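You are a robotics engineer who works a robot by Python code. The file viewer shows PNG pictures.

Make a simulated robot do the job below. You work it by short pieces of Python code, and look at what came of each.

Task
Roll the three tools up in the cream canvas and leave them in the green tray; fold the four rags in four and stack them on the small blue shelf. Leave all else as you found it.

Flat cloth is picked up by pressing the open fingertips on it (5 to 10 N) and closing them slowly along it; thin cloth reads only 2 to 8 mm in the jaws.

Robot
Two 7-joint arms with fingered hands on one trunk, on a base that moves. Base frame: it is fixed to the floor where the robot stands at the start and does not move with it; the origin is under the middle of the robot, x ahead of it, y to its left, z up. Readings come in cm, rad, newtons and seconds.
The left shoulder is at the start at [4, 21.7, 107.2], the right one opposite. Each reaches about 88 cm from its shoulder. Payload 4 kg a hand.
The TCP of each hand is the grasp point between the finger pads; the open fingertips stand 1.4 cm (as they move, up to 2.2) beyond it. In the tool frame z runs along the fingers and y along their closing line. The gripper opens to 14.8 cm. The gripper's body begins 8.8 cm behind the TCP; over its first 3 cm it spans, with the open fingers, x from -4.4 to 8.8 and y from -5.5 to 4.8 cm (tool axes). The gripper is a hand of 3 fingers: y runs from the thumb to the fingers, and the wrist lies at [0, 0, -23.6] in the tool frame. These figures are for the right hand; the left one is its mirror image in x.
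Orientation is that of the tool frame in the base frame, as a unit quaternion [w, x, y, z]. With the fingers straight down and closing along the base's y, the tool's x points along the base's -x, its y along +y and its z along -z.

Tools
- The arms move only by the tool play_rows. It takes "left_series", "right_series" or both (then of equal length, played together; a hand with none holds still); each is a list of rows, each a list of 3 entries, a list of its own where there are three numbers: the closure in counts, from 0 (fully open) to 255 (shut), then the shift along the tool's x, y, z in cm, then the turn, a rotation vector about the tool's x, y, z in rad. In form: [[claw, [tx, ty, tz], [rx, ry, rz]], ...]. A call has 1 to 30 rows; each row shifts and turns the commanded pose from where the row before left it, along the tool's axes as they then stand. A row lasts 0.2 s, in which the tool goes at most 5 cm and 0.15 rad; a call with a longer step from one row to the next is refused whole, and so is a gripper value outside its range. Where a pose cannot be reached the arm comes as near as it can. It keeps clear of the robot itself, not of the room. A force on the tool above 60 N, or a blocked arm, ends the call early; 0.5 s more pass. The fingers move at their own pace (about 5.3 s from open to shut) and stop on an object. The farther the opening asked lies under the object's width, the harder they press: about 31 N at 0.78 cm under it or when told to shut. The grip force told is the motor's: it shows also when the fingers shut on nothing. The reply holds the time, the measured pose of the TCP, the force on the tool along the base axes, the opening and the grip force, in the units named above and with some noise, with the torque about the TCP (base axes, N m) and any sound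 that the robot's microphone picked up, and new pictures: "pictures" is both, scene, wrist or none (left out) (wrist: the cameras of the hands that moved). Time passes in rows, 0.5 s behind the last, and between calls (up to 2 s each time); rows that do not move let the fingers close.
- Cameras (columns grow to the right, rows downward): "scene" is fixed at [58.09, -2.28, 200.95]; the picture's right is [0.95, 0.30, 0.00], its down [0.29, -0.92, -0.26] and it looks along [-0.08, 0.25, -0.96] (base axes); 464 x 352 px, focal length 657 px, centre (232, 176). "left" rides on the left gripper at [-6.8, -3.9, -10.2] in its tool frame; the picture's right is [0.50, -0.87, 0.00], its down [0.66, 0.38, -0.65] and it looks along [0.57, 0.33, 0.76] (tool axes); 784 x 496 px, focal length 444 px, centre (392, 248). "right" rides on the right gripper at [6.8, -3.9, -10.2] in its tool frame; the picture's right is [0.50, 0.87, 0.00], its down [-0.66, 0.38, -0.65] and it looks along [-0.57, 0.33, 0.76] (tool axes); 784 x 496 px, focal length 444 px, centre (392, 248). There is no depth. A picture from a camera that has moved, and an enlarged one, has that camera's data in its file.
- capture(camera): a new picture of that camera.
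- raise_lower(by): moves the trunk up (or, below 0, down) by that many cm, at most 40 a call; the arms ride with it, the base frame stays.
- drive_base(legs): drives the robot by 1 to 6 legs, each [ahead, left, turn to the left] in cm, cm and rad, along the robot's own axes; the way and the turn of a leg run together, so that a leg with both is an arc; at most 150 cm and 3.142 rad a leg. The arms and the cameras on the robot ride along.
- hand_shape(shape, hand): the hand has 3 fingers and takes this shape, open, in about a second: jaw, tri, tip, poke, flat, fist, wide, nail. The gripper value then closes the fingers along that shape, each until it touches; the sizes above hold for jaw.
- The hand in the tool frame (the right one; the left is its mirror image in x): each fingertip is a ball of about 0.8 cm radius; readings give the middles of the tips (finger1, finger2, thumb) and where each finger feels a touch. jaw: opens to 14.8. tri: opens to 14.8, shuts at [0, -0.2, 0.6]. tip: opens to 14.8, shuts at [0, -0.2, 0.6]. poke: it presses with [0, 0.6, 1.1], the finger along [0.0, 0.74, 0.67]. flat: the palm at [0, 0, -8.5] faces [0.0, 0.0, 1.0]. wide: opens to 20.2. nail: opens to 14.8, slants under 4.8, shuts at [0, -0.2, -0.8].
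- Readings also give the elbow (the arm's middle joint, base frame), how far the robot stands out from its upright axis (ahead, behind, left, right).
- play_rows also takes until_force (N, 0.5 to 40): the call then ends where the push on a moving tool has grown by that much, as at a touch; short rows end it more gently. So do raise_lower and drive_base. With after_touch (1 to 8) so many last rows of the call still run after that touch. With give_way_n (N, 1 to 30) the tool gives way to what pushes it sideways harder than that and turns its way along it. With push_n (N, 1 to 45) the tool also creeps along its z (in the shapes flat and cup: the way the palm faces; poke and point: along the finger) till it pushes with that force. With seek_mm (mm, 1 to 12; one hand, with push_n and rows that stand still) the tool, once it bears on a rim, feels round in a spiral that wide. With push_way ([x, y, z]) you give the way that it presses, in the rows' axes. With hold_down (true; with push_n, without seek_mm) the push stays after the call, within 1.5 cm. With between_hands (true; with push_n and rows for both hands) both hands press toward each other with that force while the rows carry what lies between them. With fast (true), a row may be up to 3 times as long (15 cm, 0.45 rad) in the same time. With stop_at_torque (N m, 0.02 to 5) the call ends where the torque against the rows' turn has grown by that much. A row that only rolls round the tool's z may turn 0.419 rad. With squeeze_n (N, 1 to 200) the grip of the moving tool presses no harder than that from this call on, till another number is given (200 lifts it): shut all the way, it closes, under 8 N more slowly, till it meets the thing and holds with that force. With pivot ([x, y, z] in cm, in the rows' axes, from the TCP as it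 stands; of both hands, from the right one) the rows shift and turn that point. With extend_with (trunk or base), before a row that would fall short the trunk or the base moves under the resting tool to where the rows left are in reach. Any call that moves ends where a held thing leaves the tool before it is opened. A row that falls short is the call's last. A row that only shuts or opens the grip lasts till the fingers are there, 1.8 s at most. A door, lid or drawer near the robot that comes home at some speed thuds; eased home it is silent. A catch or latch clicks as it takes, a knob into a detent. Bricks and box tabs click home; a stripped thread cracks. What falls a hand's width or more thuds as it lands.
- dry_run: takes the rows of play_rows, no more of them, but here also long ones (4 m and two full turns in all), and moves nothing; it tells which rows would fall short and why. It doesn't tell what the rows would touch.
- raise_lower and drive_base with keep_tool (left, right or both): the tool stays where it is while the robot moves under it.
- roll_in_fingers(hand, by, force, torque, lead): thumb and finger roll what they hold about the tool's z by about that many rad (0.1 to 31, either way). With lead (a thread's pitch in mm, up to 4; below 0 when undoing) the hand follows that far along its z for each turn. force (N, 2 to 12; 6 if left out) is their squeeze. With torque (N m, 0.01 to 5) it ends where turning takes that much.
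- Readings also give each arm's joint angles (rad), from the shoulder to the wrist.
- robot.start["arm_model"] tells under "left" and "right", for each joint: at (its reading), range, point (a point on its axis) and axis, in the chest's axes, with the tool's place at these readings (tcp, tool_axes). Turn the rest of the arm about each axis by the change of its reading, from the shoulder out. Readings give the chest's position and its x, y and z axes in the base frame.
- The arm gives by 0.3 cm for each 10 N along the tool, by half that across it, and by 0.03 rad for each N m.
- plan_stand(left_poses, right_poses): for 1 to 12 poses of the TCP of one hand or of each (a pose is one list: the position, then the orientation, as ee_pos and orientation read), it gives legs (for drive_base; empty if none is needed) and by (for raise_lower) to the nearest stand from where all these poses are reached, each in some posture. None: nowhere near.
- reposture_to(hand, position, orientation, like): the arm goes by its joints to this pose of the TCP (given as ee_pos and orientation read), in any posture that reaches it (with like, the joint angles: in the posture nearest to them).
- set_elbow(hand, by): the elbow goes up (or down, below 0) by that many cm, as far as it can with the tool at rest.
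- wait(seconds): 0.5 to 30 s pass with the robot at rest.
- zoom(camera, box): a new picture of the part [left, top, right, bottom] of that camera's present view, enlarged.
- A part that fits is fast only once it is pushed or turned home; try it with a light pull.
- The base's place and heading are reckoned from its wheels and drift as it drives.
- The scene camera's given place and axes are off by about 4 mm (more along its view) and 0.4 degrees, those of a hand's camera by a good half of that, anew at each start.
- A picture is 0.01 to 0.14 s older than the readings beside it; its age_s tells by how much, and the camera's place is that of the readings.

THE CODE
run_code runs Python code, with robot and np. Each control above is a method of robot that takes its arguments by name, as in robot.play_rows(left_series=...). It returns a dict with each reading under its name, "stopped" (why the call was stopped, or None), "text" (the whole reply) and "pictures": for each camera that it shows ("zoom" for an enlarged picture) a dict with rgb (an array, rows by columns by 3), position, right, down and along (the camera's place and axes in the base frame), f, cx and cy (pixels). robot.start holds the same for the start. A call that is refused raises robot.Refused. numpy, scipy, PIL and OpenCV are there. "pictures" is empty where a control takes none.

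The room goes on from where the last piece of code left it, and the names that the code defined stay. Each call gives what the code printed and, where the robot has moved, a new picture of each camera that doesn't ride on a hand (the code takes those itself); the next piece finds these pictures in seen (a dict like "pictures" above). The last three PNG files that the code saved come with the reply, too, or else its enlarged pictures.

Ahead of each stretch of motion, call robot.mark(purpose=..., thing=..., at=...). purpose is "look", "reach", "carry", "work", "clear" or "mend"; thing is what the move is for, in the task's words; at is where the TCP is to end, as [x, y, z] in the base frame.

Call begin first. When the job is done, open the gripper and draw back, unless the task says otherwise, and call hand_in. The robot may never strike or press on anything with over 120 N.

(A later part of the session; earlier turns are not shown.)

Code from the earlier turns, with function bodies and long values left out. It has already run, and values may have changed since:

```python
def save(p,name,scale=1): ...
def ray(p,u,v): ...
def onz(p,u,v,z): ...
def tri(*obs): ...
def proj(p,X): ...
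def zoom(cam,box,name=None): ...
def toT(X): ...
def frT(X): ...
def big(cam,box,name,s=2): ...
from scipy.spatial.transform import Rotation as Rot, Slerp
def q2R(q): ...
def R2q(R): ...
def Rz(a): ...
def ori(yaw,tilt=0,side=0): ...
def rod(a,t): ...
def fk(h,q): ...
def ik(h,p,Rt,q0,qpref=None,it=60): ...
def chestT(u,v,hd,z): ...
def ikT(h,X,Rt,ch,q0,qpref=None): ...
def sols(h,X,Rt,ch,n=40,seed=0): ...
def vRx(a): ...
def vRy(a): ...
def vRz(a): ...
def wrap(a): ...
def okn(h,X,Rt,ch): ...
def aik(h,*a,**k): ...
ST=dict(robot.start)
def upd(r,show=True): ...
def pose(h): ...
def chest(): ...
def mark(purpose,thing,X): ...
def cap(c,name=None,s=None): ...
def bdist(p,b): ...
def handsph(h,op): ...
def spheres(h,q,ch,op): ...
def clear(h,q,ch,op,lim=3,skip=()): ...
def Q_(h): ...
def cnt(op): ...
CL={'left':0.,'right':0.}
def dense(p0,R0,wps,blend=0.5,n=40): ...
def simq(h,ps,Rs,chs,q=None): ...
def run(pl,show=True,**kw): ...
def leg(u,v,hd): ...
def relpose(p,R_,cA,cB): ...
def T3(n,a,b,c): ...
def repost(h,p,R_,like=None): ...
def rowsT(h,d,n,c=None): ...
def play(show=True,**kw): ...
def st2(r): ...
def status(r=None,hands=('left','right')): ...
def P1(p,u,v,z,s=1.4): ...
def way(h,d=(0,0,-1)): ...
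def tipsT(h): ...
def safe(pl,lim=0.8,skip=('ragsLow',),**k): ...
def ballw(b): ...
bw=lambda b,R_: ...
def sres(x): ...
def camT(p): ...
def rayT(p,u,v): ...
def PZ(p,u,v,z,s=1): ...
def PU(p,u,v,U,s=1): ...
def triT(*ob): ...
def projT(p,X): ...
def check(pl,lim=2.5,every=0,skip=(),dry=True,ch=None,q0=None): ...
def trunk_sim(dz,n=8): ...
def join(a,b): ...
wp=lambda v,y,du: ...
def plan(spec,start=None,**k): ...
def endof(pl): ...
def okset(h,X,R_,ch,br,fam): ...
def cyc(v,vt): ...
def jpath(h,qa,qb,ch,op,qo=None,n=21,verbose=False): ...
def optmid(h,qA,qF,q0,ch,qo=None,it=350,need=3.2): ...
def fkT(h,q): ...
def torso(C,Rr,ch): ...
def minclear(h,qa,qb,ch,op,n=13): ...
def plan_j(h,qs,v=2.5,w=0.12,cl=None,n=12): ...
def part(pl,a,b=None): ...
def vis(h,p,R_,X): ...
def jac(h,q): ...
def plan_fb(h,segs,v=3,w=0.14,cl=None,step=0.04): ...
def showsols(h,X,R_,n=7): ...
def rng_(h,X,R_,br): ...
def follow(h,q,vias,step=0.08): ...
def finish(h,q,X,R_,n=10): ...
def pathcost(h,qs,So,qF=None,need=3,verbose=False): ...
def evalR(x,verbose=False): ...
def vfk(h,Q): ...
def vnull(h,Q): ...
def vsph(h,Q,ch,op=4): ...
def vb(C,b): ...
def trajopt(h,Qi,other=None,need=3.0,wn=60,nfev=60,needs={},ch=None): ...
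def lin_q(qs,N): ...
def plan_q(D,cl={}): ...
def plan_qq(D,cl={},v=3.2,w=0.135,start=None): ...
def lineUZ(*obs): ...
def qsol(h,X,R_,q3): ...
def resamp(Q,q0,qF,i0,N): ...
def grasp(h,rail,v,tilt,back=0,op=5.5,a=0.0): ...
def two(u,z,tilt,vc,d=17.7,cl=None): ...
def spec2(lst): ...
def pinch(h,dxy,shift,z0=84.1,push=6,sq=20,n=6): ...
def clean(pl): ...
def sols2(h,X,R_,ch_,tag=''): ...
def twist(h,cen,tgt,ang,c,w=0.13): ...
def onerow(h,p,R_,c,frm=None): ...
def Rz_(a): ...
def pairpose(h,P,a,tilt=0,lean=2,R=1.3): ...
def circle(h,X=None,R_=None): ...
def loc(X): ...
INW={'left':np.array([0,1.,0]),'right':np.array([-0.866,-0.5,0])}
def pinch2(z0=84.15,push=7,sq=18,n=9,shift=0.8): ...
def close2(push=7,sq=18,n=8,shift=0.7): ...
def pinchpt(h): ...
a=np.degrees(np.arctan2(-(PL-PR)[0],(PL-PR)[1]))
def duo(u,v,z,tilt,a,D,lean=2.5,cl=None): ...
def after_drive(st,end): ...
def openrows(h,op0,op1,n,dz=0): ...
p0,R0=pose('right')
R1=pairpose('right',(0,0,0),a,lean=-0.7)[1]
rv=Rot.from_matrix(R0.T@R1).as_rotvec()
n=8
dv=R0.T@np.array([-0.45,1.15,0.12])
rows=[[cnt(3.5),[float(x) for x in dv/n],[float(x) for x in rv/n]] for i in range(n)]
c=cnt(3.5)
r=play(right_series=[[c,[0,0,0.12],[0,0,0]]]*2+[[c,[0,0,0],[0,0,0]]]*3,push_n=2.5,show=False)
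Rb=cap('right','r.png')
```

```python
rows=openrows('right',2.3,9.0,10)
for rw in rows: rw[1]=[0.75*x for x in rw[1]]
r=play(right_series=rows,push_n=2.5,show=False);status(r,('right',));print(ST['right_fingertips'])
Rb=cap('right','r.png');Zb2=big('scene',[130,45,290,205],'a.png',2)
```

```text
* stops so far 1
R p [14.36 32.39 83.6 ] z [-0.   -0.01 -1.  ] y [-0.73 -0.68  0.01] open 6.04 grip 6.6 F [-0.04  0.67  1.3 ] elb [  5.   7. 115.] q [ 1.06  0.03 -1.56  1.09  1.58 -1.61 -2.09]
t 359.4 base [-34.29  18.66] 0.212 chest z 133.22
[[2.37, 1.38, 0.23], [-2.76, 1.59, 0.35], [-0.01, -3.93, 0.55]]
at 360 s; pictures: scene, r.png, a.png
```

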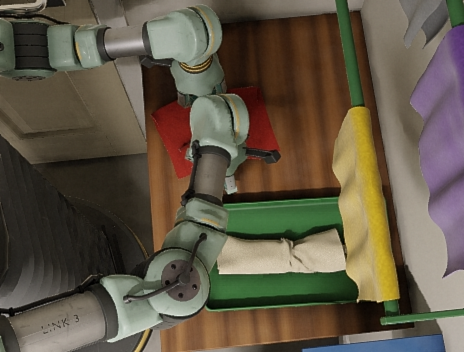

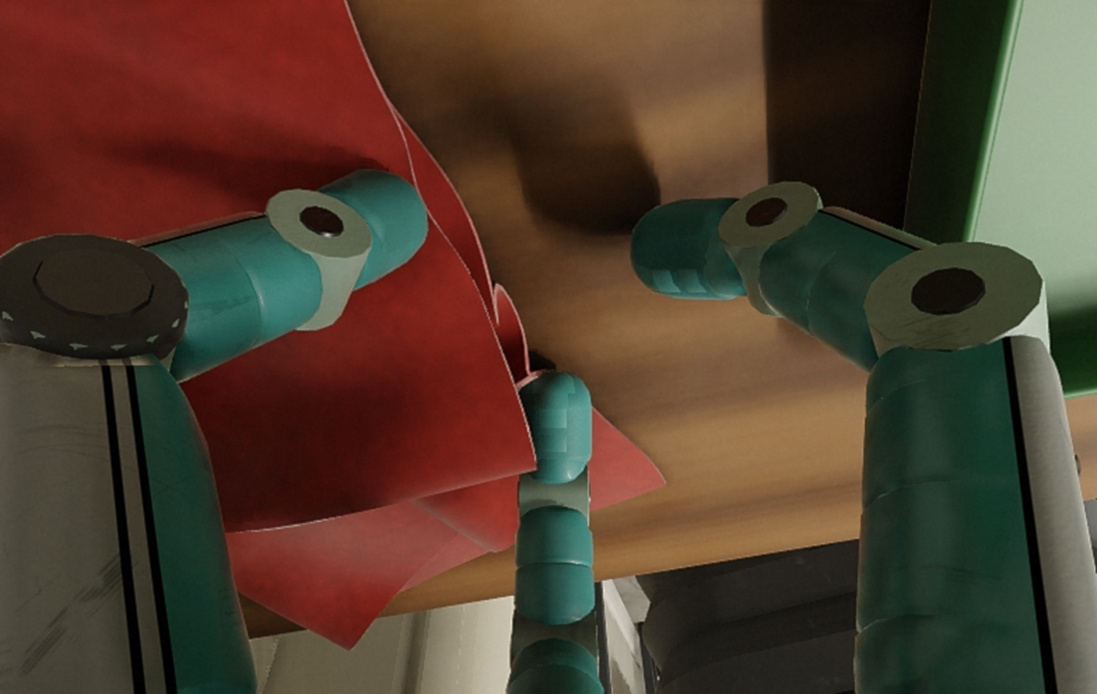

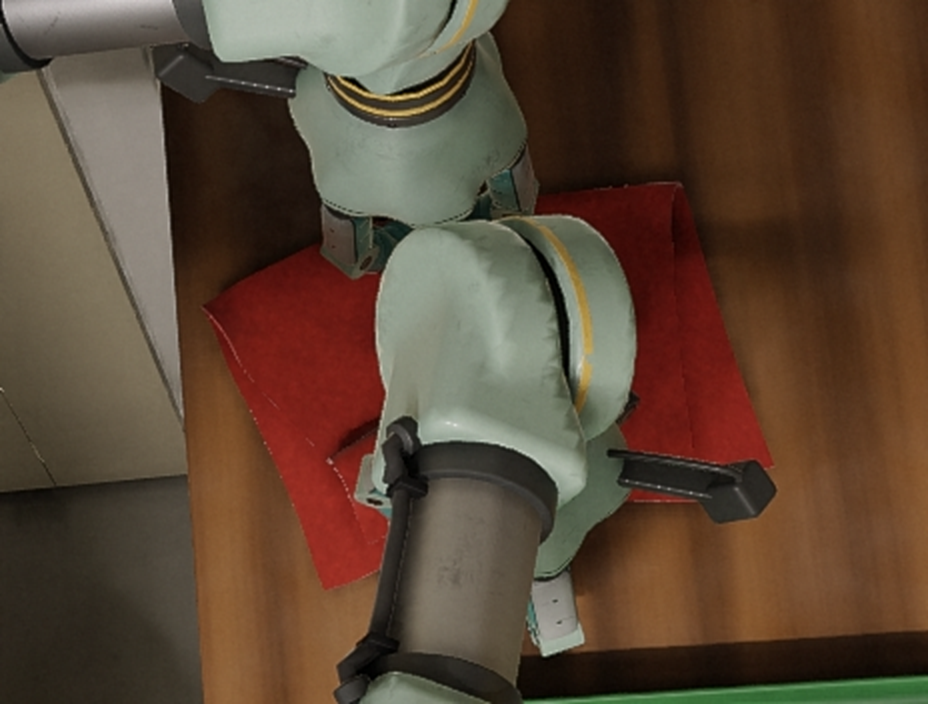

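```python
rr=robot.capture(camera='right');Rb=rr['pictures']['right'];save(Rb,'r.png',1.4);print({k:v for k,v in rr.items() if k not in('pictures',)})
Lb=cap('left','l.png');Z1=zoom('right',[280,130,500,420],'b.png')
for nm,(px,py) in dict(nf=(203,307),nh=(328,590),fh=(775,467),ff=(680,183),tf=(697,500)).items(): print(nm,PZ(Zb2,px,py,82.3,2)[:2])
print('top near',PZ(Rb,665,483,82.4,1.4))
```

```text
{'stopped': None, 'text': 'taken', 'taken': ''}
nf [ 1.42 44.59]
nh [ 5.83 31.25]
fh [25.39 34.76]
ff [22.81 48.27]
tf [21.88 33.62]
top near [ 6.2  31.22 82.4 ]
at 360 s; pictures: r.png, l.png, b.png
```

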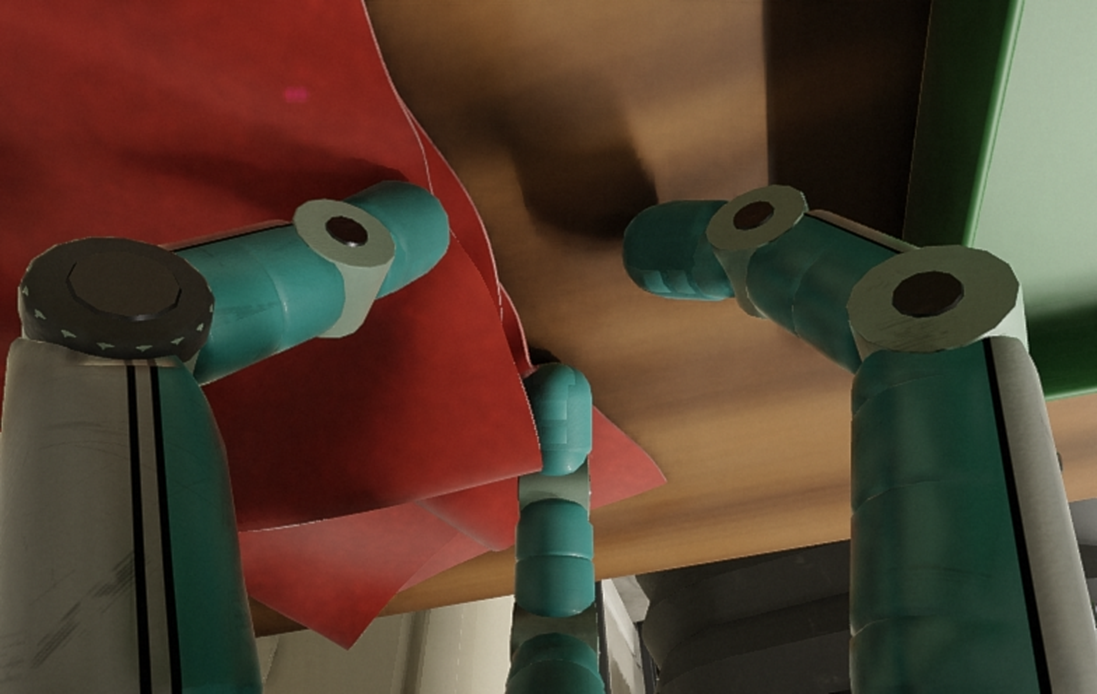

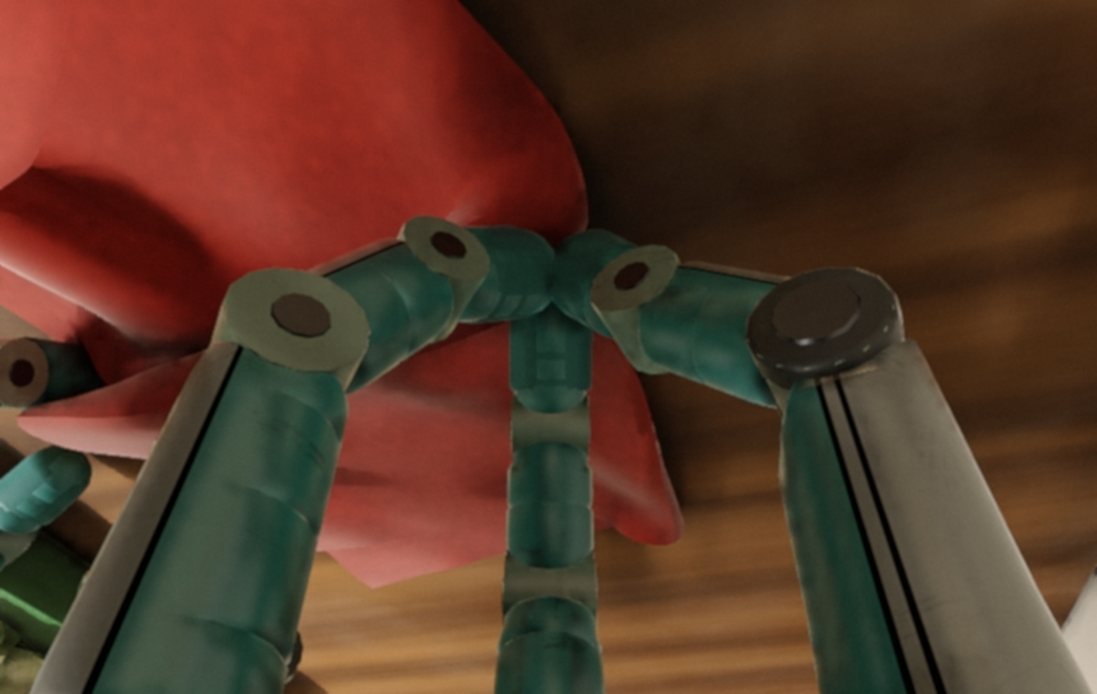

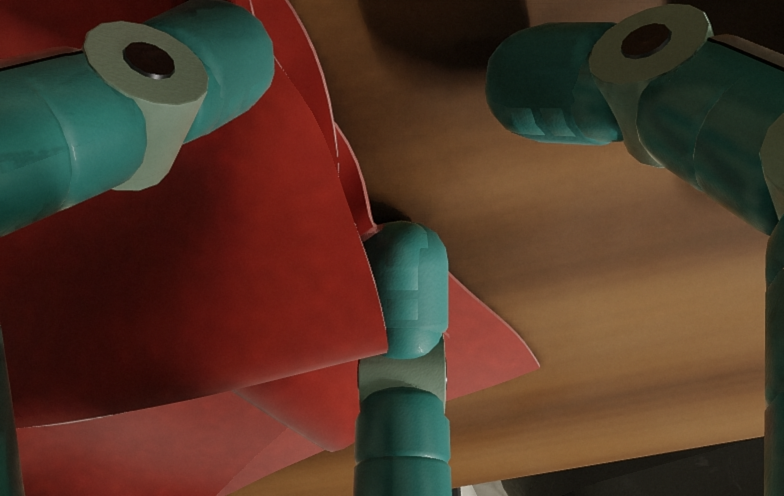

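```python
r=upd(robot.wait(seconds=0.5),False);status(r,('right',));print(ST['right_fingertips'],CL,[rw[0] for rw in rows])
Rb=cap('right','r.png')
```

```text
* left_mean force [0.9, 0.37, 1.28]
  * right_mean force [-0.45, 0.75, 1.48]
  * stops so far 1
R p [14.32 32.42 83.64] z [-0.   -0.01 -1.  ] y [-0.73 -0.68  0.01] open 4.77 grip 0.9 F [-0.23  0.75  1.3 ] elb [  5.   7. 115.] q [ 1.06  0.03 -1.56  1.09  1.58 -1.61 -2.09]
t 360.3 base [-34.28  18.65] 0.212 chest z 133.22
[[2.26, 1.32, 0.52], [-2.58, 1.45, 0.54], [0.04, -3.24, 0.51]] {'left': 255, 'right': 100} [204, 192, 181, 169, 158, 146, 135, 123, 111, 100]
at 360 s; pictures: scene, r.png
```

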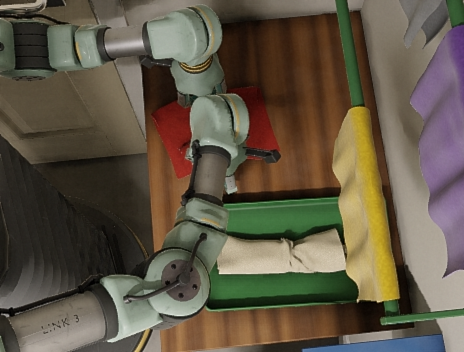

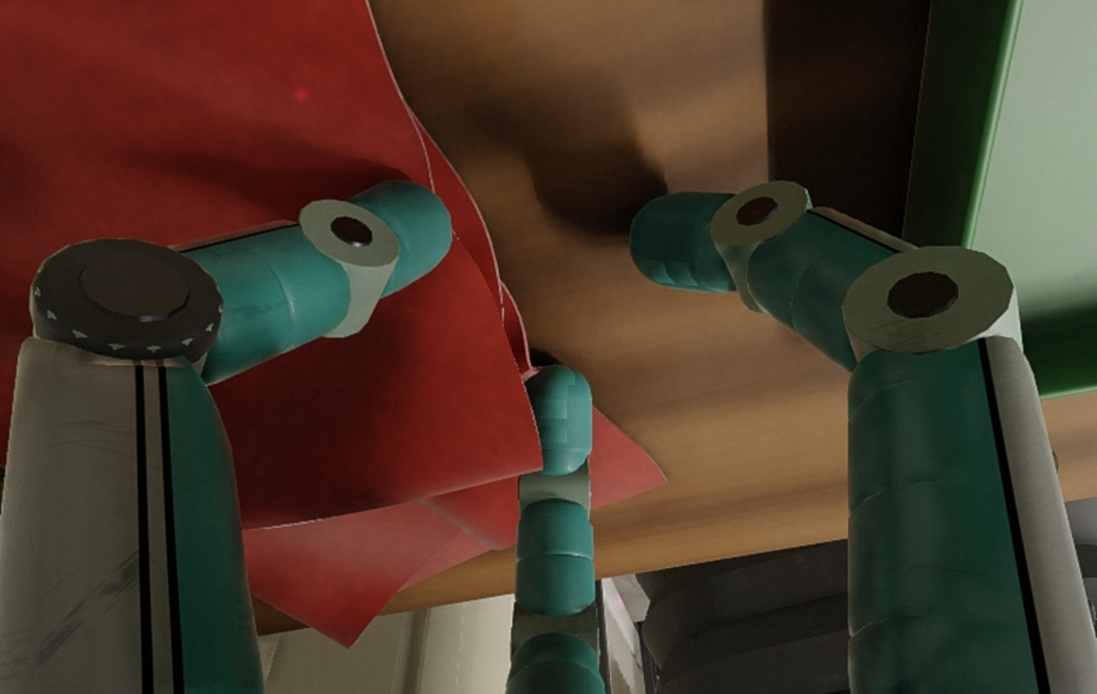

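```python
p0,R0=pose('right');t=np.array(ST['right_fingertips']);o=(t[1]+t[2])/2;Pp=p0+R0@o
R1=pairpose('right',(0,0,0),a,lean=-2.5)[1];p1=Pp+[0,0,0.03]-R1@o
c=cnt(4.9)
rows=[onerow('right',p1,R1,c)]
rs=openrows('right',4.9,9.4,8)
for rw in rs: rw[1]=[0.3*x for x in rw[1]]
r=play(right_series=rows+rs,show=False);status(r,('right',));print(ST['right_fingertips'],tipsT('right'))
Rb=cap('right','r.png');Zb2=big('scene',[130,45,290,205],'a.png',2)
```

```text
* stops so far 1
R p [14.42 32.13 83.76] z [ 0.01 -0.04 -1.  ] y [-0.73 -0.68  0.02] open 7.94 grip 7.2 F [-1.01  0.43  0.9 ] elb [  5.   8. 116.] q [ 1.06  0.02 -1.57  1.09  1.58 -1.64 -2.06]
t 363.6 base [-34.29  18.66] 0.212 chest z 133.22
[[3.8, 2.22, 0.51], [-4.14, 2.37, 0.63], [-0.03, -4.83, 0.66]] [[15.39 27.82 83.44]
 [ 9.87 33.51 83.02]
 [17.94 35.41 83.  ]]
at 364 s; pictures: scene, r.png, a.png
```

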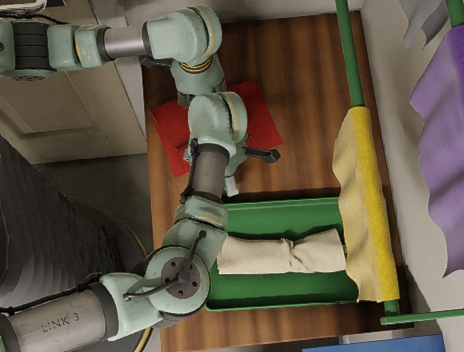

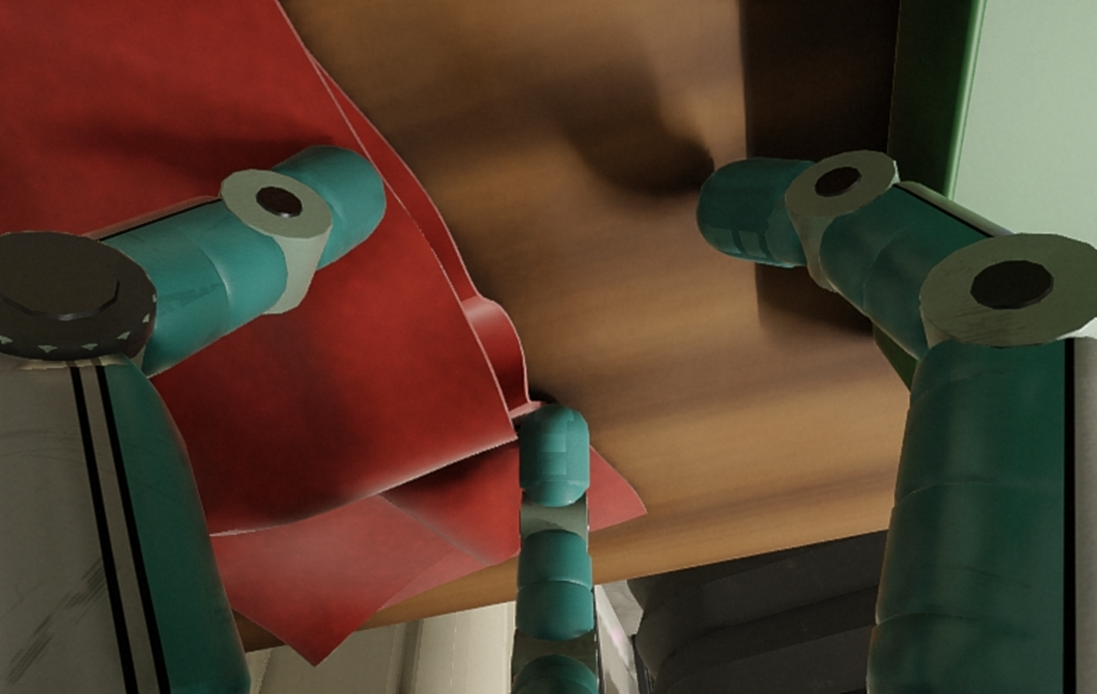

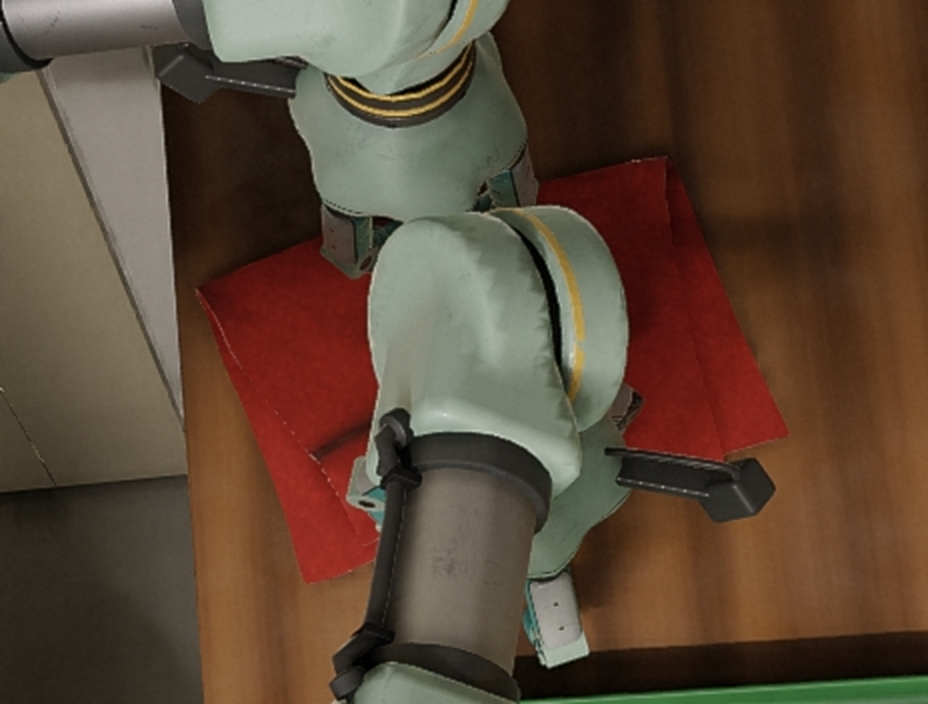

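```python
r=upd(robot.wait(seconds=0.5),False);status(r,('right',));print(ST['right_fingertips'])
Rb=cap('right','r.png');Zb2=big('scene',[130,45,290,205],'a.png',2)
```

```text
* left_mean force [0.85, 0.4, 1.3]
  * right_mean force [-0.41, 0.49, 1.68]
  * stops so far 1
R p [14.42 32.05 83.73] z [ 0.01 -0.04 -1.  ] y [-0.73 -0.68  0.02] open 5.46 grip 0.9 F [-0.17  0.62  1.6 ] elb [  5.   7. 116.] q [ 1.06  0.03 -1.57  1.09  1.58 -1.63 -2.06]
t 364.8 base [-34.28  18.65] 0.212 chest z 133.22
[[2.83, 1.57, 0.48], [-3.1, 1.8, 0.61], [-0.06, -3.53, 0.61]]
at 365 s; pictures: scene, r.png, a.png
```

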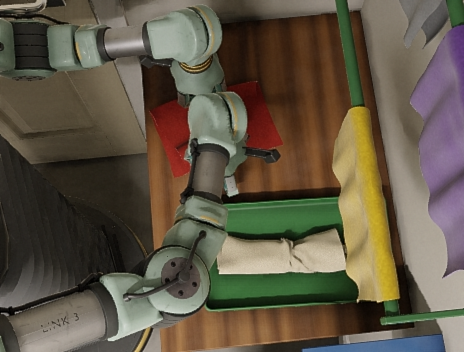

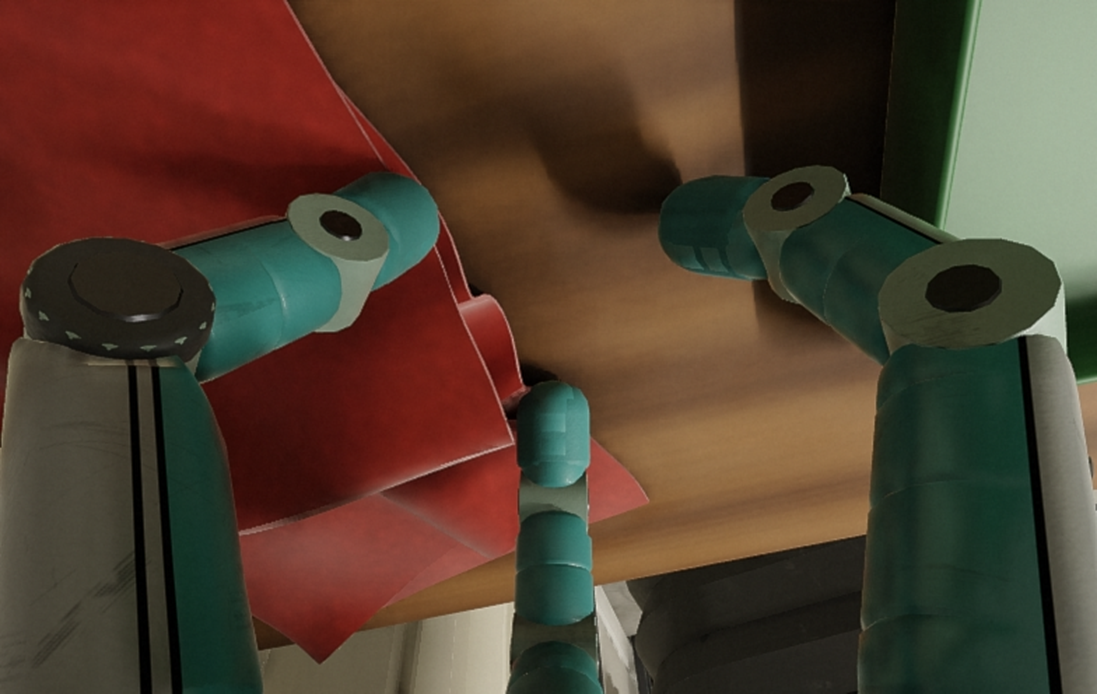

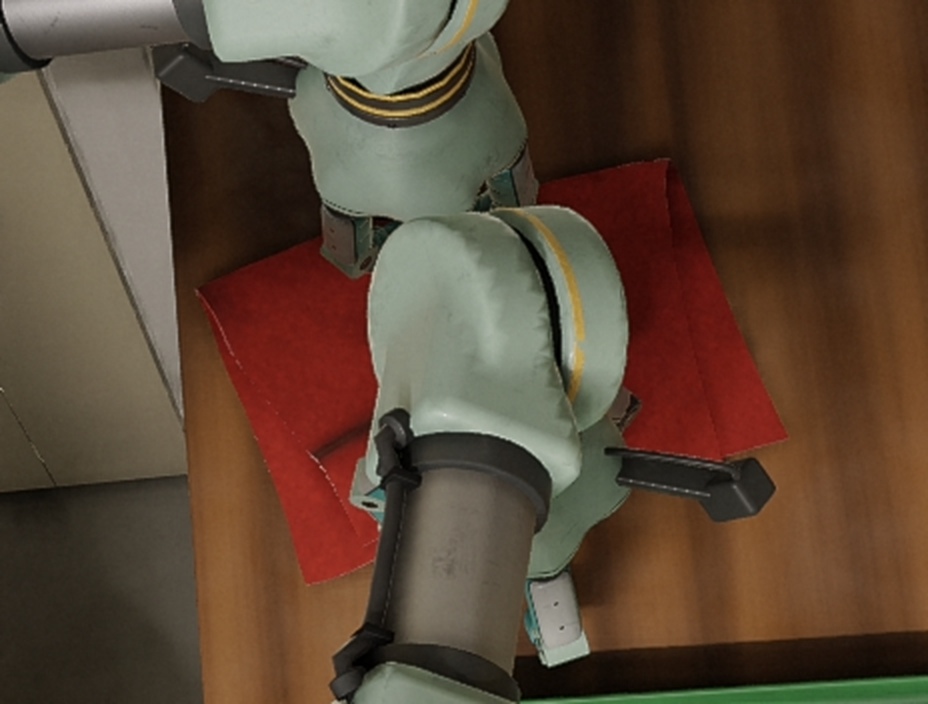

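```python
print('top far hem',[PZ(Rb,px,py,82.35,1.4)[:2] for px,py in [(290,0),(335,88),(385,165)]],'bottom',[PZ(Rb,px,py,82.2,1.4)[:2] for px,py in [(410,175),(470,293),(522,385),(648,502)]])
for nm,(px,py) in dict(nf=(195,290),nh=(307,585),fh=(788,440),ff=(668,158),tf=(723,460),tn=(365,545),wr=(312,455)).items(): print(nm,PZ(Zb2,px,py,82.3,2)[:2])
print('crest',[PZ(Rb,513,443,z,1.4) for z in (83,84,85)],tipsT('right'))
Lb=cap('left','l.png')
```

```text
top far hem [array([20.91, 34.45]), array([19.43, 34.45]), array([17.84, 34.26])] bottom [array([17.45, 33.93]), array([14.41, 33.86]), array([11.28, 33.65]), array([ 5.22, 31.51])]
nf [ 1.13 45.42]
nh [ 4.96 31.56]
fh [26.09 35.91]
ff [22.41 49.51]
tf [23.2 35.3]
tn [ 7.56 33.07]
wr [ 5.63 37.33]
crest [array([10.08, 34.31, 83.  ]), array([11.14, 33.93, 84.  ]), array([12.19, 33.56, 85.  ])] [[15.2  28.89 83.4 ]
 [11.   33.06 83.03]
 [16.97 34.47 83.05]]
at 365 s; pictures: l.png
```

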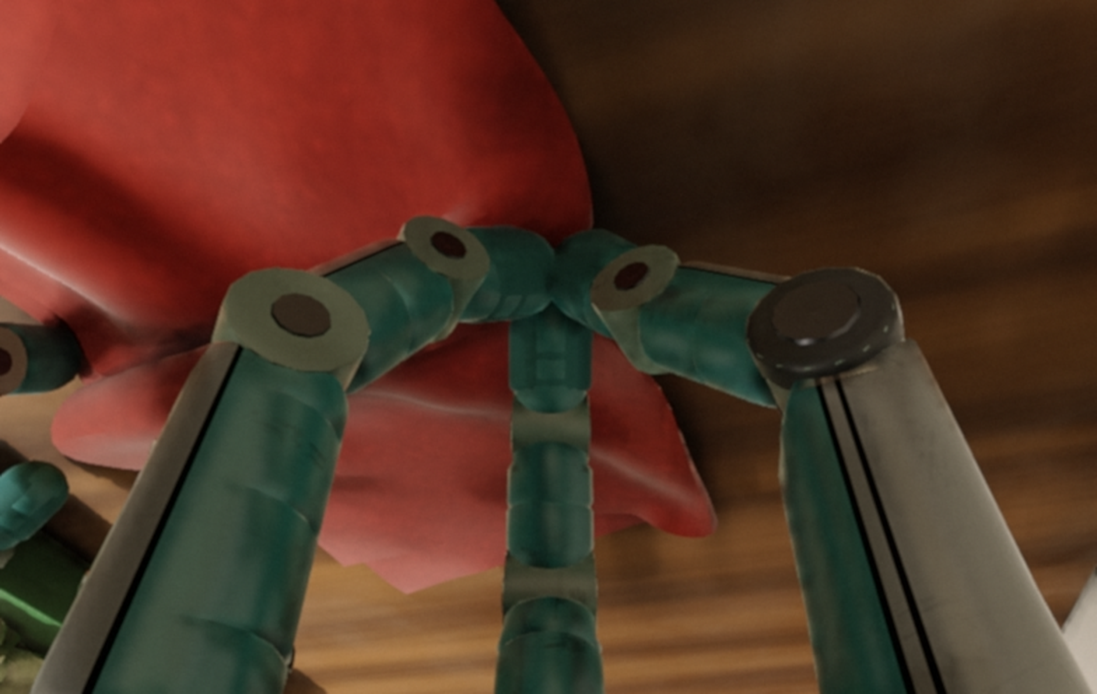

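```python
fv=np.array([np.cos(np.radians(a)),np.sin(np.radians(a))]);Pc=np.array([14.85,35.8]);opw=7.4;Rw=(opw+1.6)/2
mark('mend','red rag',(15.3,33.6,83.7))
p0,R0=pose('right')
w1=pairpose('right',(*(Pc-2.4*fv-[0,1.8]),84.2),a,lean=0,R=Rw);w2=pairpose('right',(*(Pc-2.4*fv),84.0),a,lean=0,R=Rw)
w3=pairpose('right',(*(Pc-2.0*fv),83.45),a,lean=0,R=Rw);w4=pairpose('right',(*Pc,83.4),a,lean=0,R=Rw)
pl=plan({'right':[(p0+[0,0,1.0],R0,cnt(5.5)),(*w1,cnt(opw)),(*w2,cnt(opw)),(*w3,cnt(opw)),(*w4,cnt(opw))]},v=0.7)
if safe(pl,dry=False): r=run(pl,show=False);status(r,('right',));print(tipsT('right'))
Rb=cap('right','r.png')
```

```text
right 11 rows; end q [ 1.06 -0.02 -1.54  0.98  1.58 -1.58 -2.17] elb [  4.48   9.13 115.52] maxerr 0.02 close: {}
arm-arm (2.8, 'wrist', 'wrist', 10)
SAFE
  * stops so far 1
R p [15.34 33.66 83.96] z [-0. -0. -1.] y [-0.73 -0.68  0.  ] open 7.32 grip 0.0 F [-1.09  0.25  0.5 ] elb [  4.   9. 116.] q [ 1.06 -0.01 -1.53  1.01  1.58 -1.59 -2.15]
t 367.6 base [-34.29  18.66] 0.212 chest z 133.22
[[16.37 29.27 83.38]
 [11.08 35.06 83.37]
 [18.54 36.69 83.33]]
at 368 s; pictures: scene, r.png
```

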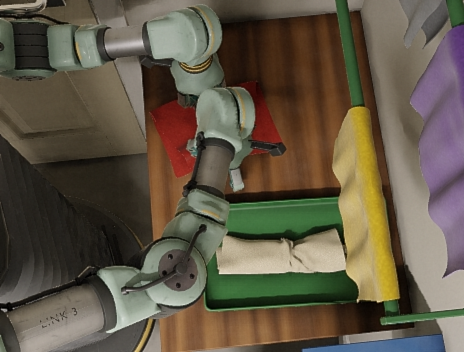

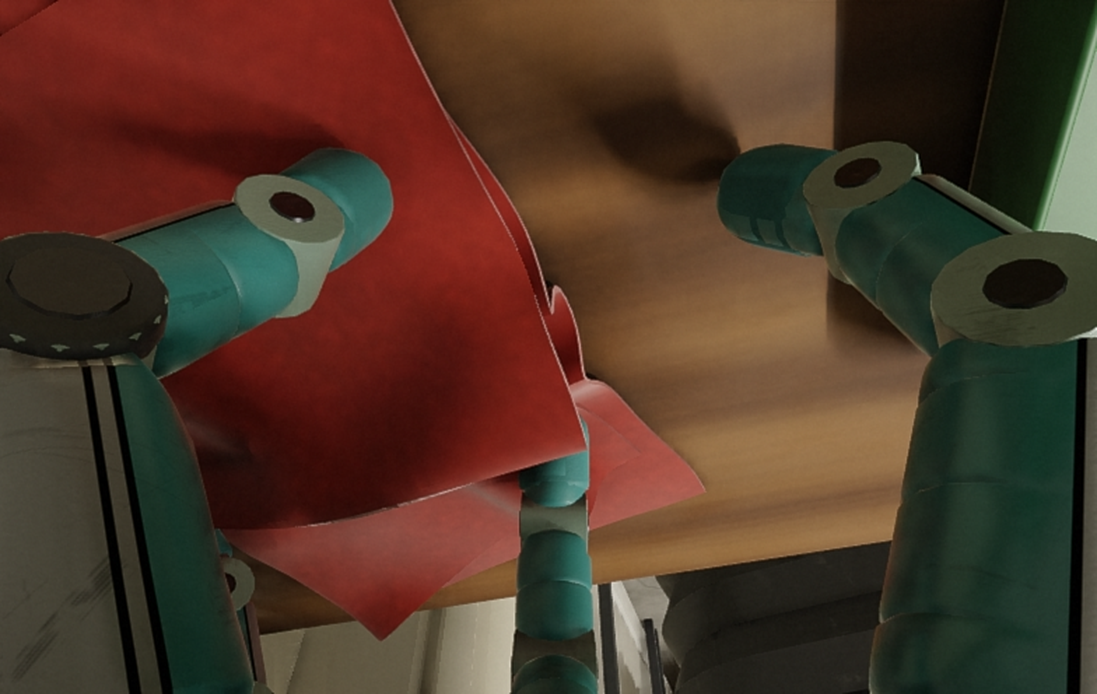

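```python
def press(hs,push=7,d=0.3):
    S_={h+'_series':[[int(round(CL[h])),[0,0,d/2],[0,0,0]]]*2+[[int(round(CL[h])),[0,0,0],[0,0,0]]]*3 for h in hs}
    r=play(push_n=push,show=False,**S_);status(r,hs);return r
def closeH(hs,push=7,sq=18,n=10,Rend=1.0):
    S_={}
    for h in hs:
        op=ST[h+'_opening'];sh=0.5*((op+1.6)/2-Rend)
        S_[h+'_series']=[[int(round(k)),[float(x) for x in INW[h]*sh/n],[0,0,0]] for k in np.linspace(cnt(op),255,n+1)[1:]]+[[255,[0,0,0],[0,0,0]]]
    r=play(push_n=push,squeeze_n=sq,show=False,**S_);status(r,hs);print([ST[h+'_fingertips'] for h in hs]);return r
r=press(('right',),d=0.5)
if ST['right_ft_force'][2]>5: r=closeH(('right',),n=12)
Rb=cap('right','r.png');Lb=cap('left','l.png');Zb2=big('scene',[130,45,290,205],'a.png',2)
```

```text
* left_mean force [0.69, 0.39, 1.06]
  * right_mean force [-0.18, -1.33, 9.81]
  * stops so far 1
R p [15.38 33.71 83.6 ] z [-0.01  0.   -1.  ] y [-0.73 -0.68  0.  ] open 7.35 grip 0.0 F [-0.97 -1.76  8.3 ] elb [  4.   9. 115.] q [ 1.05 -0.01 -1.53  0.99  1.58 -1.58 -2.17]
t 369.0 base [-34.28  18.65] 0.212 chest z 133.22
  * stops so far 1
R p [14.97 35.28 83.33] z [ 0.  0. -1.] y [-0.73 -0.68 -0.  ] open 1.61 grip 18.5 F [ 0.9  -2.23  8.3 ] elb [  4.  11. 115.] q [ 1.05 -0.07 -1.53  0.93  1.56 -1.57 -2.17]
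t 372.1 base [-34.28  18.65] 0.212 chest z 133.22
[[[0.65, 0.33, -0.03], [-0.41, 0.54, 0.14], [-0.1, -0.91, 0.37]]]
at 372 s; pictures: scene, r.png, l.png, a.png
```

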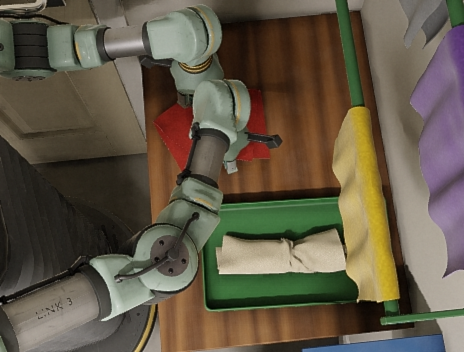

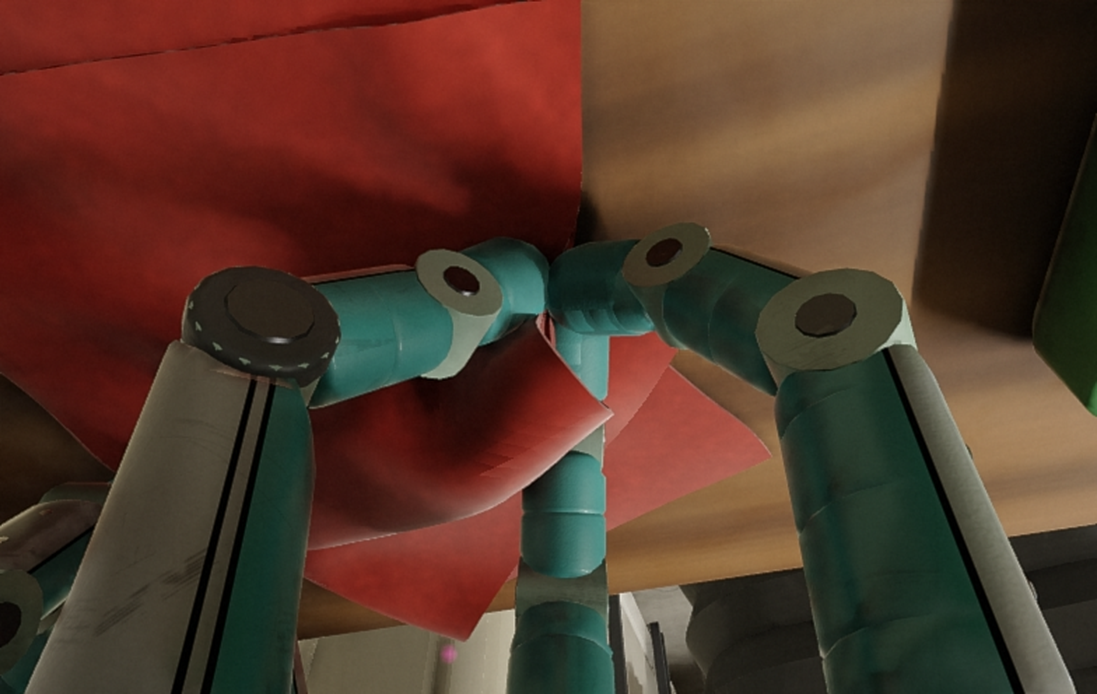

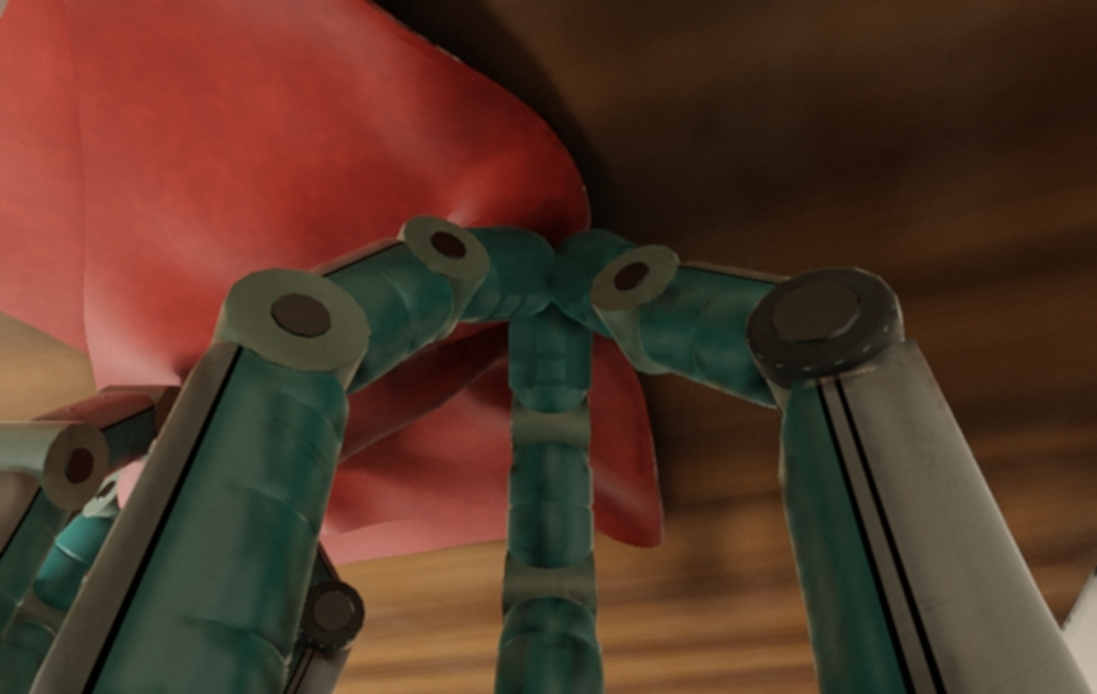

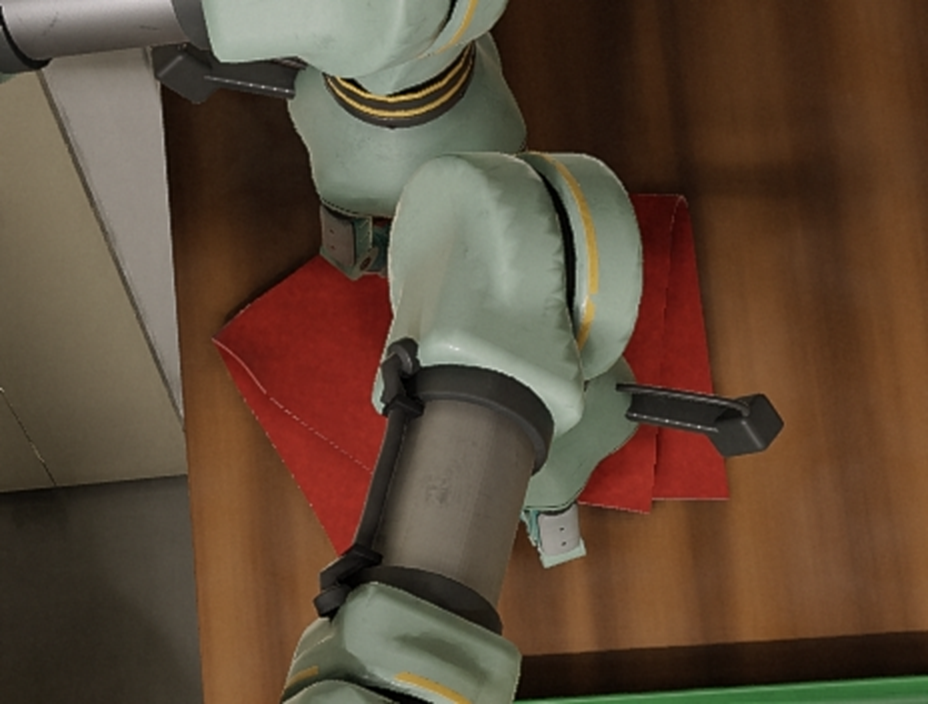

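```python
PL,PR=pinchpt('left'),pinchpt('right');D=np.linalg.norm((PL-PR)[:2]);a=np.degrees(np.arctan2(-(PL-PR)[0],(PL-PR)[1]));cc=(PL+PR)/2;print(PL,PR,D,a)
def duo(u,v,z,tilt,a,D,lean=2.5,cl=None,dep=0):
    e=np.array([-np.sin(np.radians(a)),np.cos(np.radians(a)),0]);c=np.array([u,v,z]);dn=Rz_(a)@ori(0,tilt)[:,2]
    return {'left':(*pairpose('left',c+e*D/2,a,tilt,lean,0.9),cl),'right':(*pairpose('right',c-e*D/2+dep*dn,a,tilt,lean,0.9),cl)}
mark('work','red rag',(*cc[:2],89))
A=plan(spec2([duo(cc[0],cc[1]-0.8,89.5,4,a,D+0.1,dep=2)]),v=1.5,w=0.05)
r=run(A)
Rb=cap('right','r.png');Lb=cap('left','l.png');Zb2=big('scene',[130,45,290,205],'a.png',2)
```

```text
[11.8  46.29 84.34] [14.94 35.59 83.08] 11.147179975034952 16.324947395664466
  * stops so far 1
L p [11.64 45.99 89.96] z [ 0.08 -0.02 -1.  ] y [ 0.28 -0.96  0.04] open 0.59 grip 18.3 F [ 0.66 -0.5   0.8 ] elb [-16.  50. 103.] q [ 0.51  0.15 -0.33  1.64  1.41 -2.62 -0.04]
R p [15.09 34.42 87.73] z [ 0.05  0.06 -1.  ] y [-0.69 -0.72 -0.08] open 1.46 grip 17.7 F [0.34 0.29 0.  ] elb [  6.   6. 117.] q [ 1.1   0.06 -1.52  1.22  1.56 -1.62 -2.07]
t 373.7 base [-34.29  18.66] 0.212 chest z 133.24
at 374 s; pictures: scene, r.png, l.png, a.png
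```

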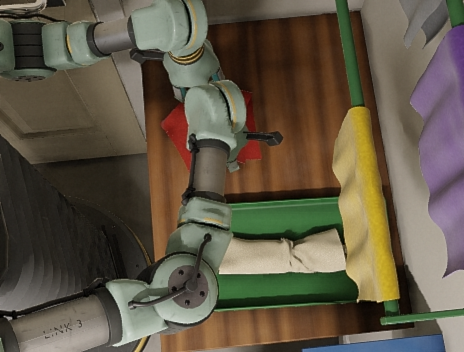

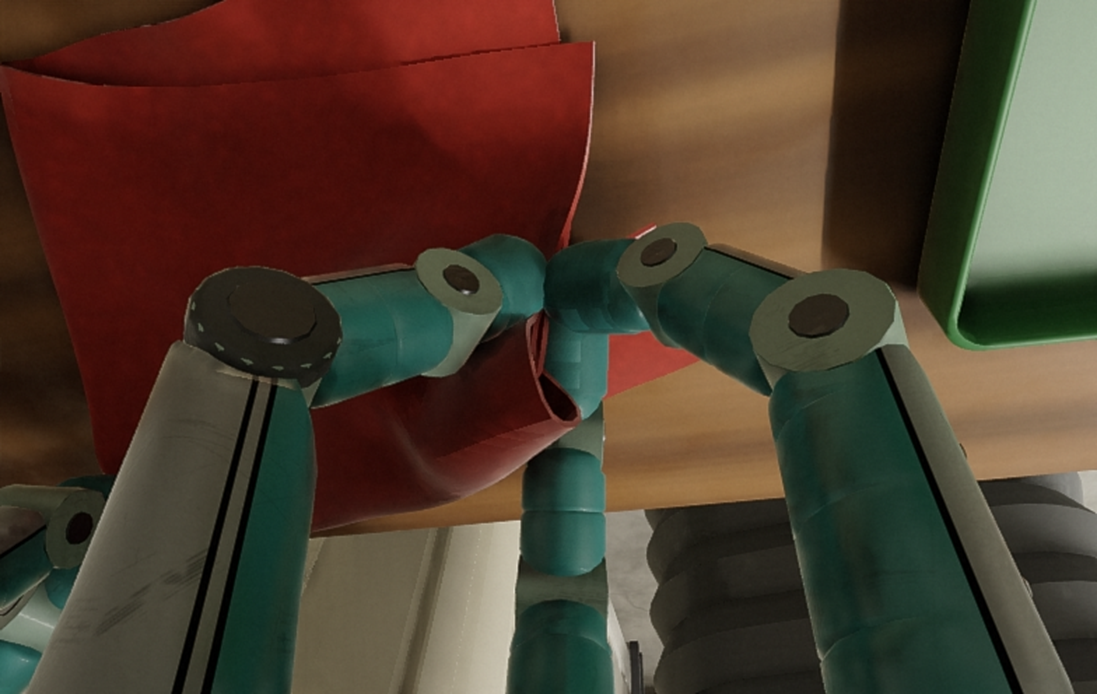

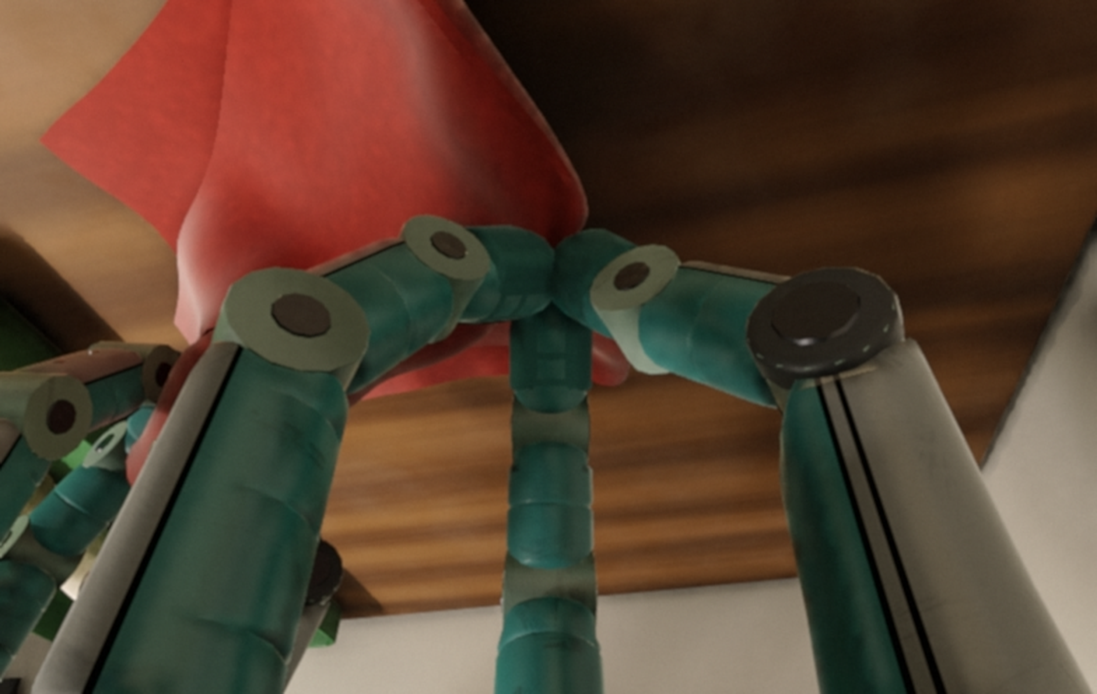

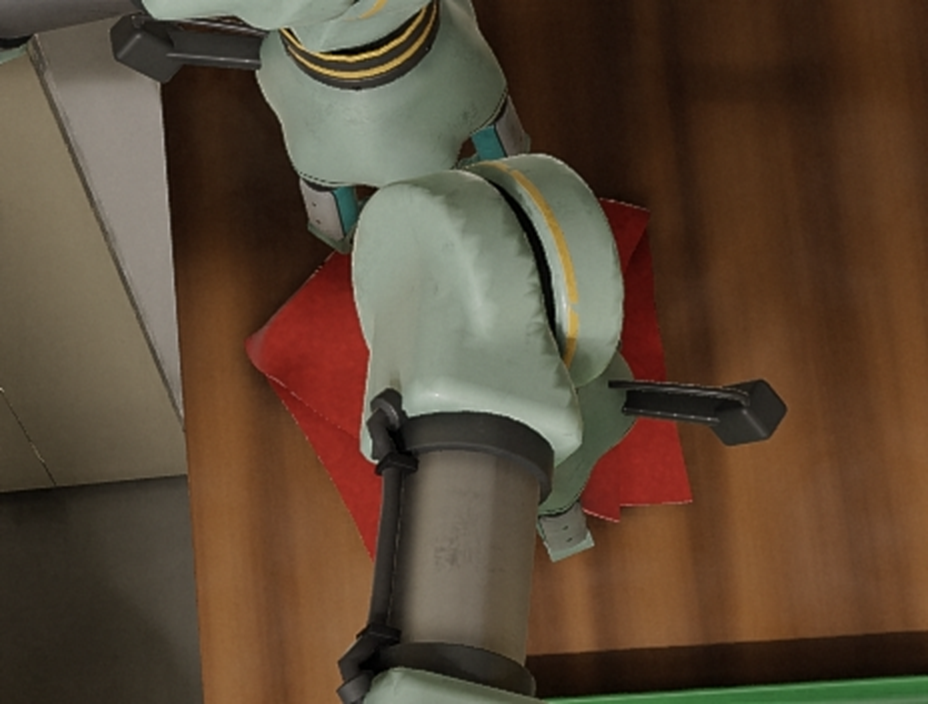

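```python
A=plan(spec2([duo(cc[0]+1,cc[1]-2.8,97,24,a-2,D+0.1,dep=2.5),duo(17,33,106,42,13,D+0.1,dep=2.5),duo(19,29,111,48,12.2,D+0.1,dep=2.5)]),v=2.2,w=0.1)
mark('carry','red rag',(19,29,111))
if safe(A,dry=False): r=run(A)
Rb=cap('right','r.png');Lb=cap('left','l.png');Sb=cap('scene','s.png')
```

```text
left 13 rows; end q [ 0.61 -0.02 -0.61  2.15  0.89 -2.55  0.04] elb [-12.02  43.69 104.89] maxerr 0.01 close: {'handle': ('elbow', 1.5, 0)}
right 13 rows; end q [ 1.34  0.49 -1.57  2.12  1.13 -1.94 -1.41] elb [  9.2   -8.6  125.75] maxerr 0.01 close: {}
arm-arm (2.4, 'wrist', 'wrist', 13)
SAFE
  * the left forearm leant on something, up to 47 N 
  * hardest press of base, trunk or arm so far 47 N
  * stops so far 1
L p [ 17.29  34.72 111.42] z [ 0.73  0.13 -0.67] y [ 0.21 -0.98  0.04] open 0.59 grip 17.9 F [1.02 0.11 3.1 ] elb [-12.  44. 105.] q [ 0.63  0.   -0.64  2.16  0.96 -2.61  0.13]
R p [ 21.66  23.21 109.67] z [ 0.72  0.19 -0.67] y [-0.47 -0.58 -0.67] open 1.43 grip 18.3 F [ 1.19 -1.81  2.5 ] elb [  9.  -9. 126.] q [ 1.35  0.5  -1.57  2.14  1.14 -1.96 -1.38]
t 377.7 base [-34.29  18.66] 0.212 chest z 133.21
at 379 s; hardest press of base, trunk or arm so far: 47 N; pictures: scene, r.png, l.png, s.png
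```

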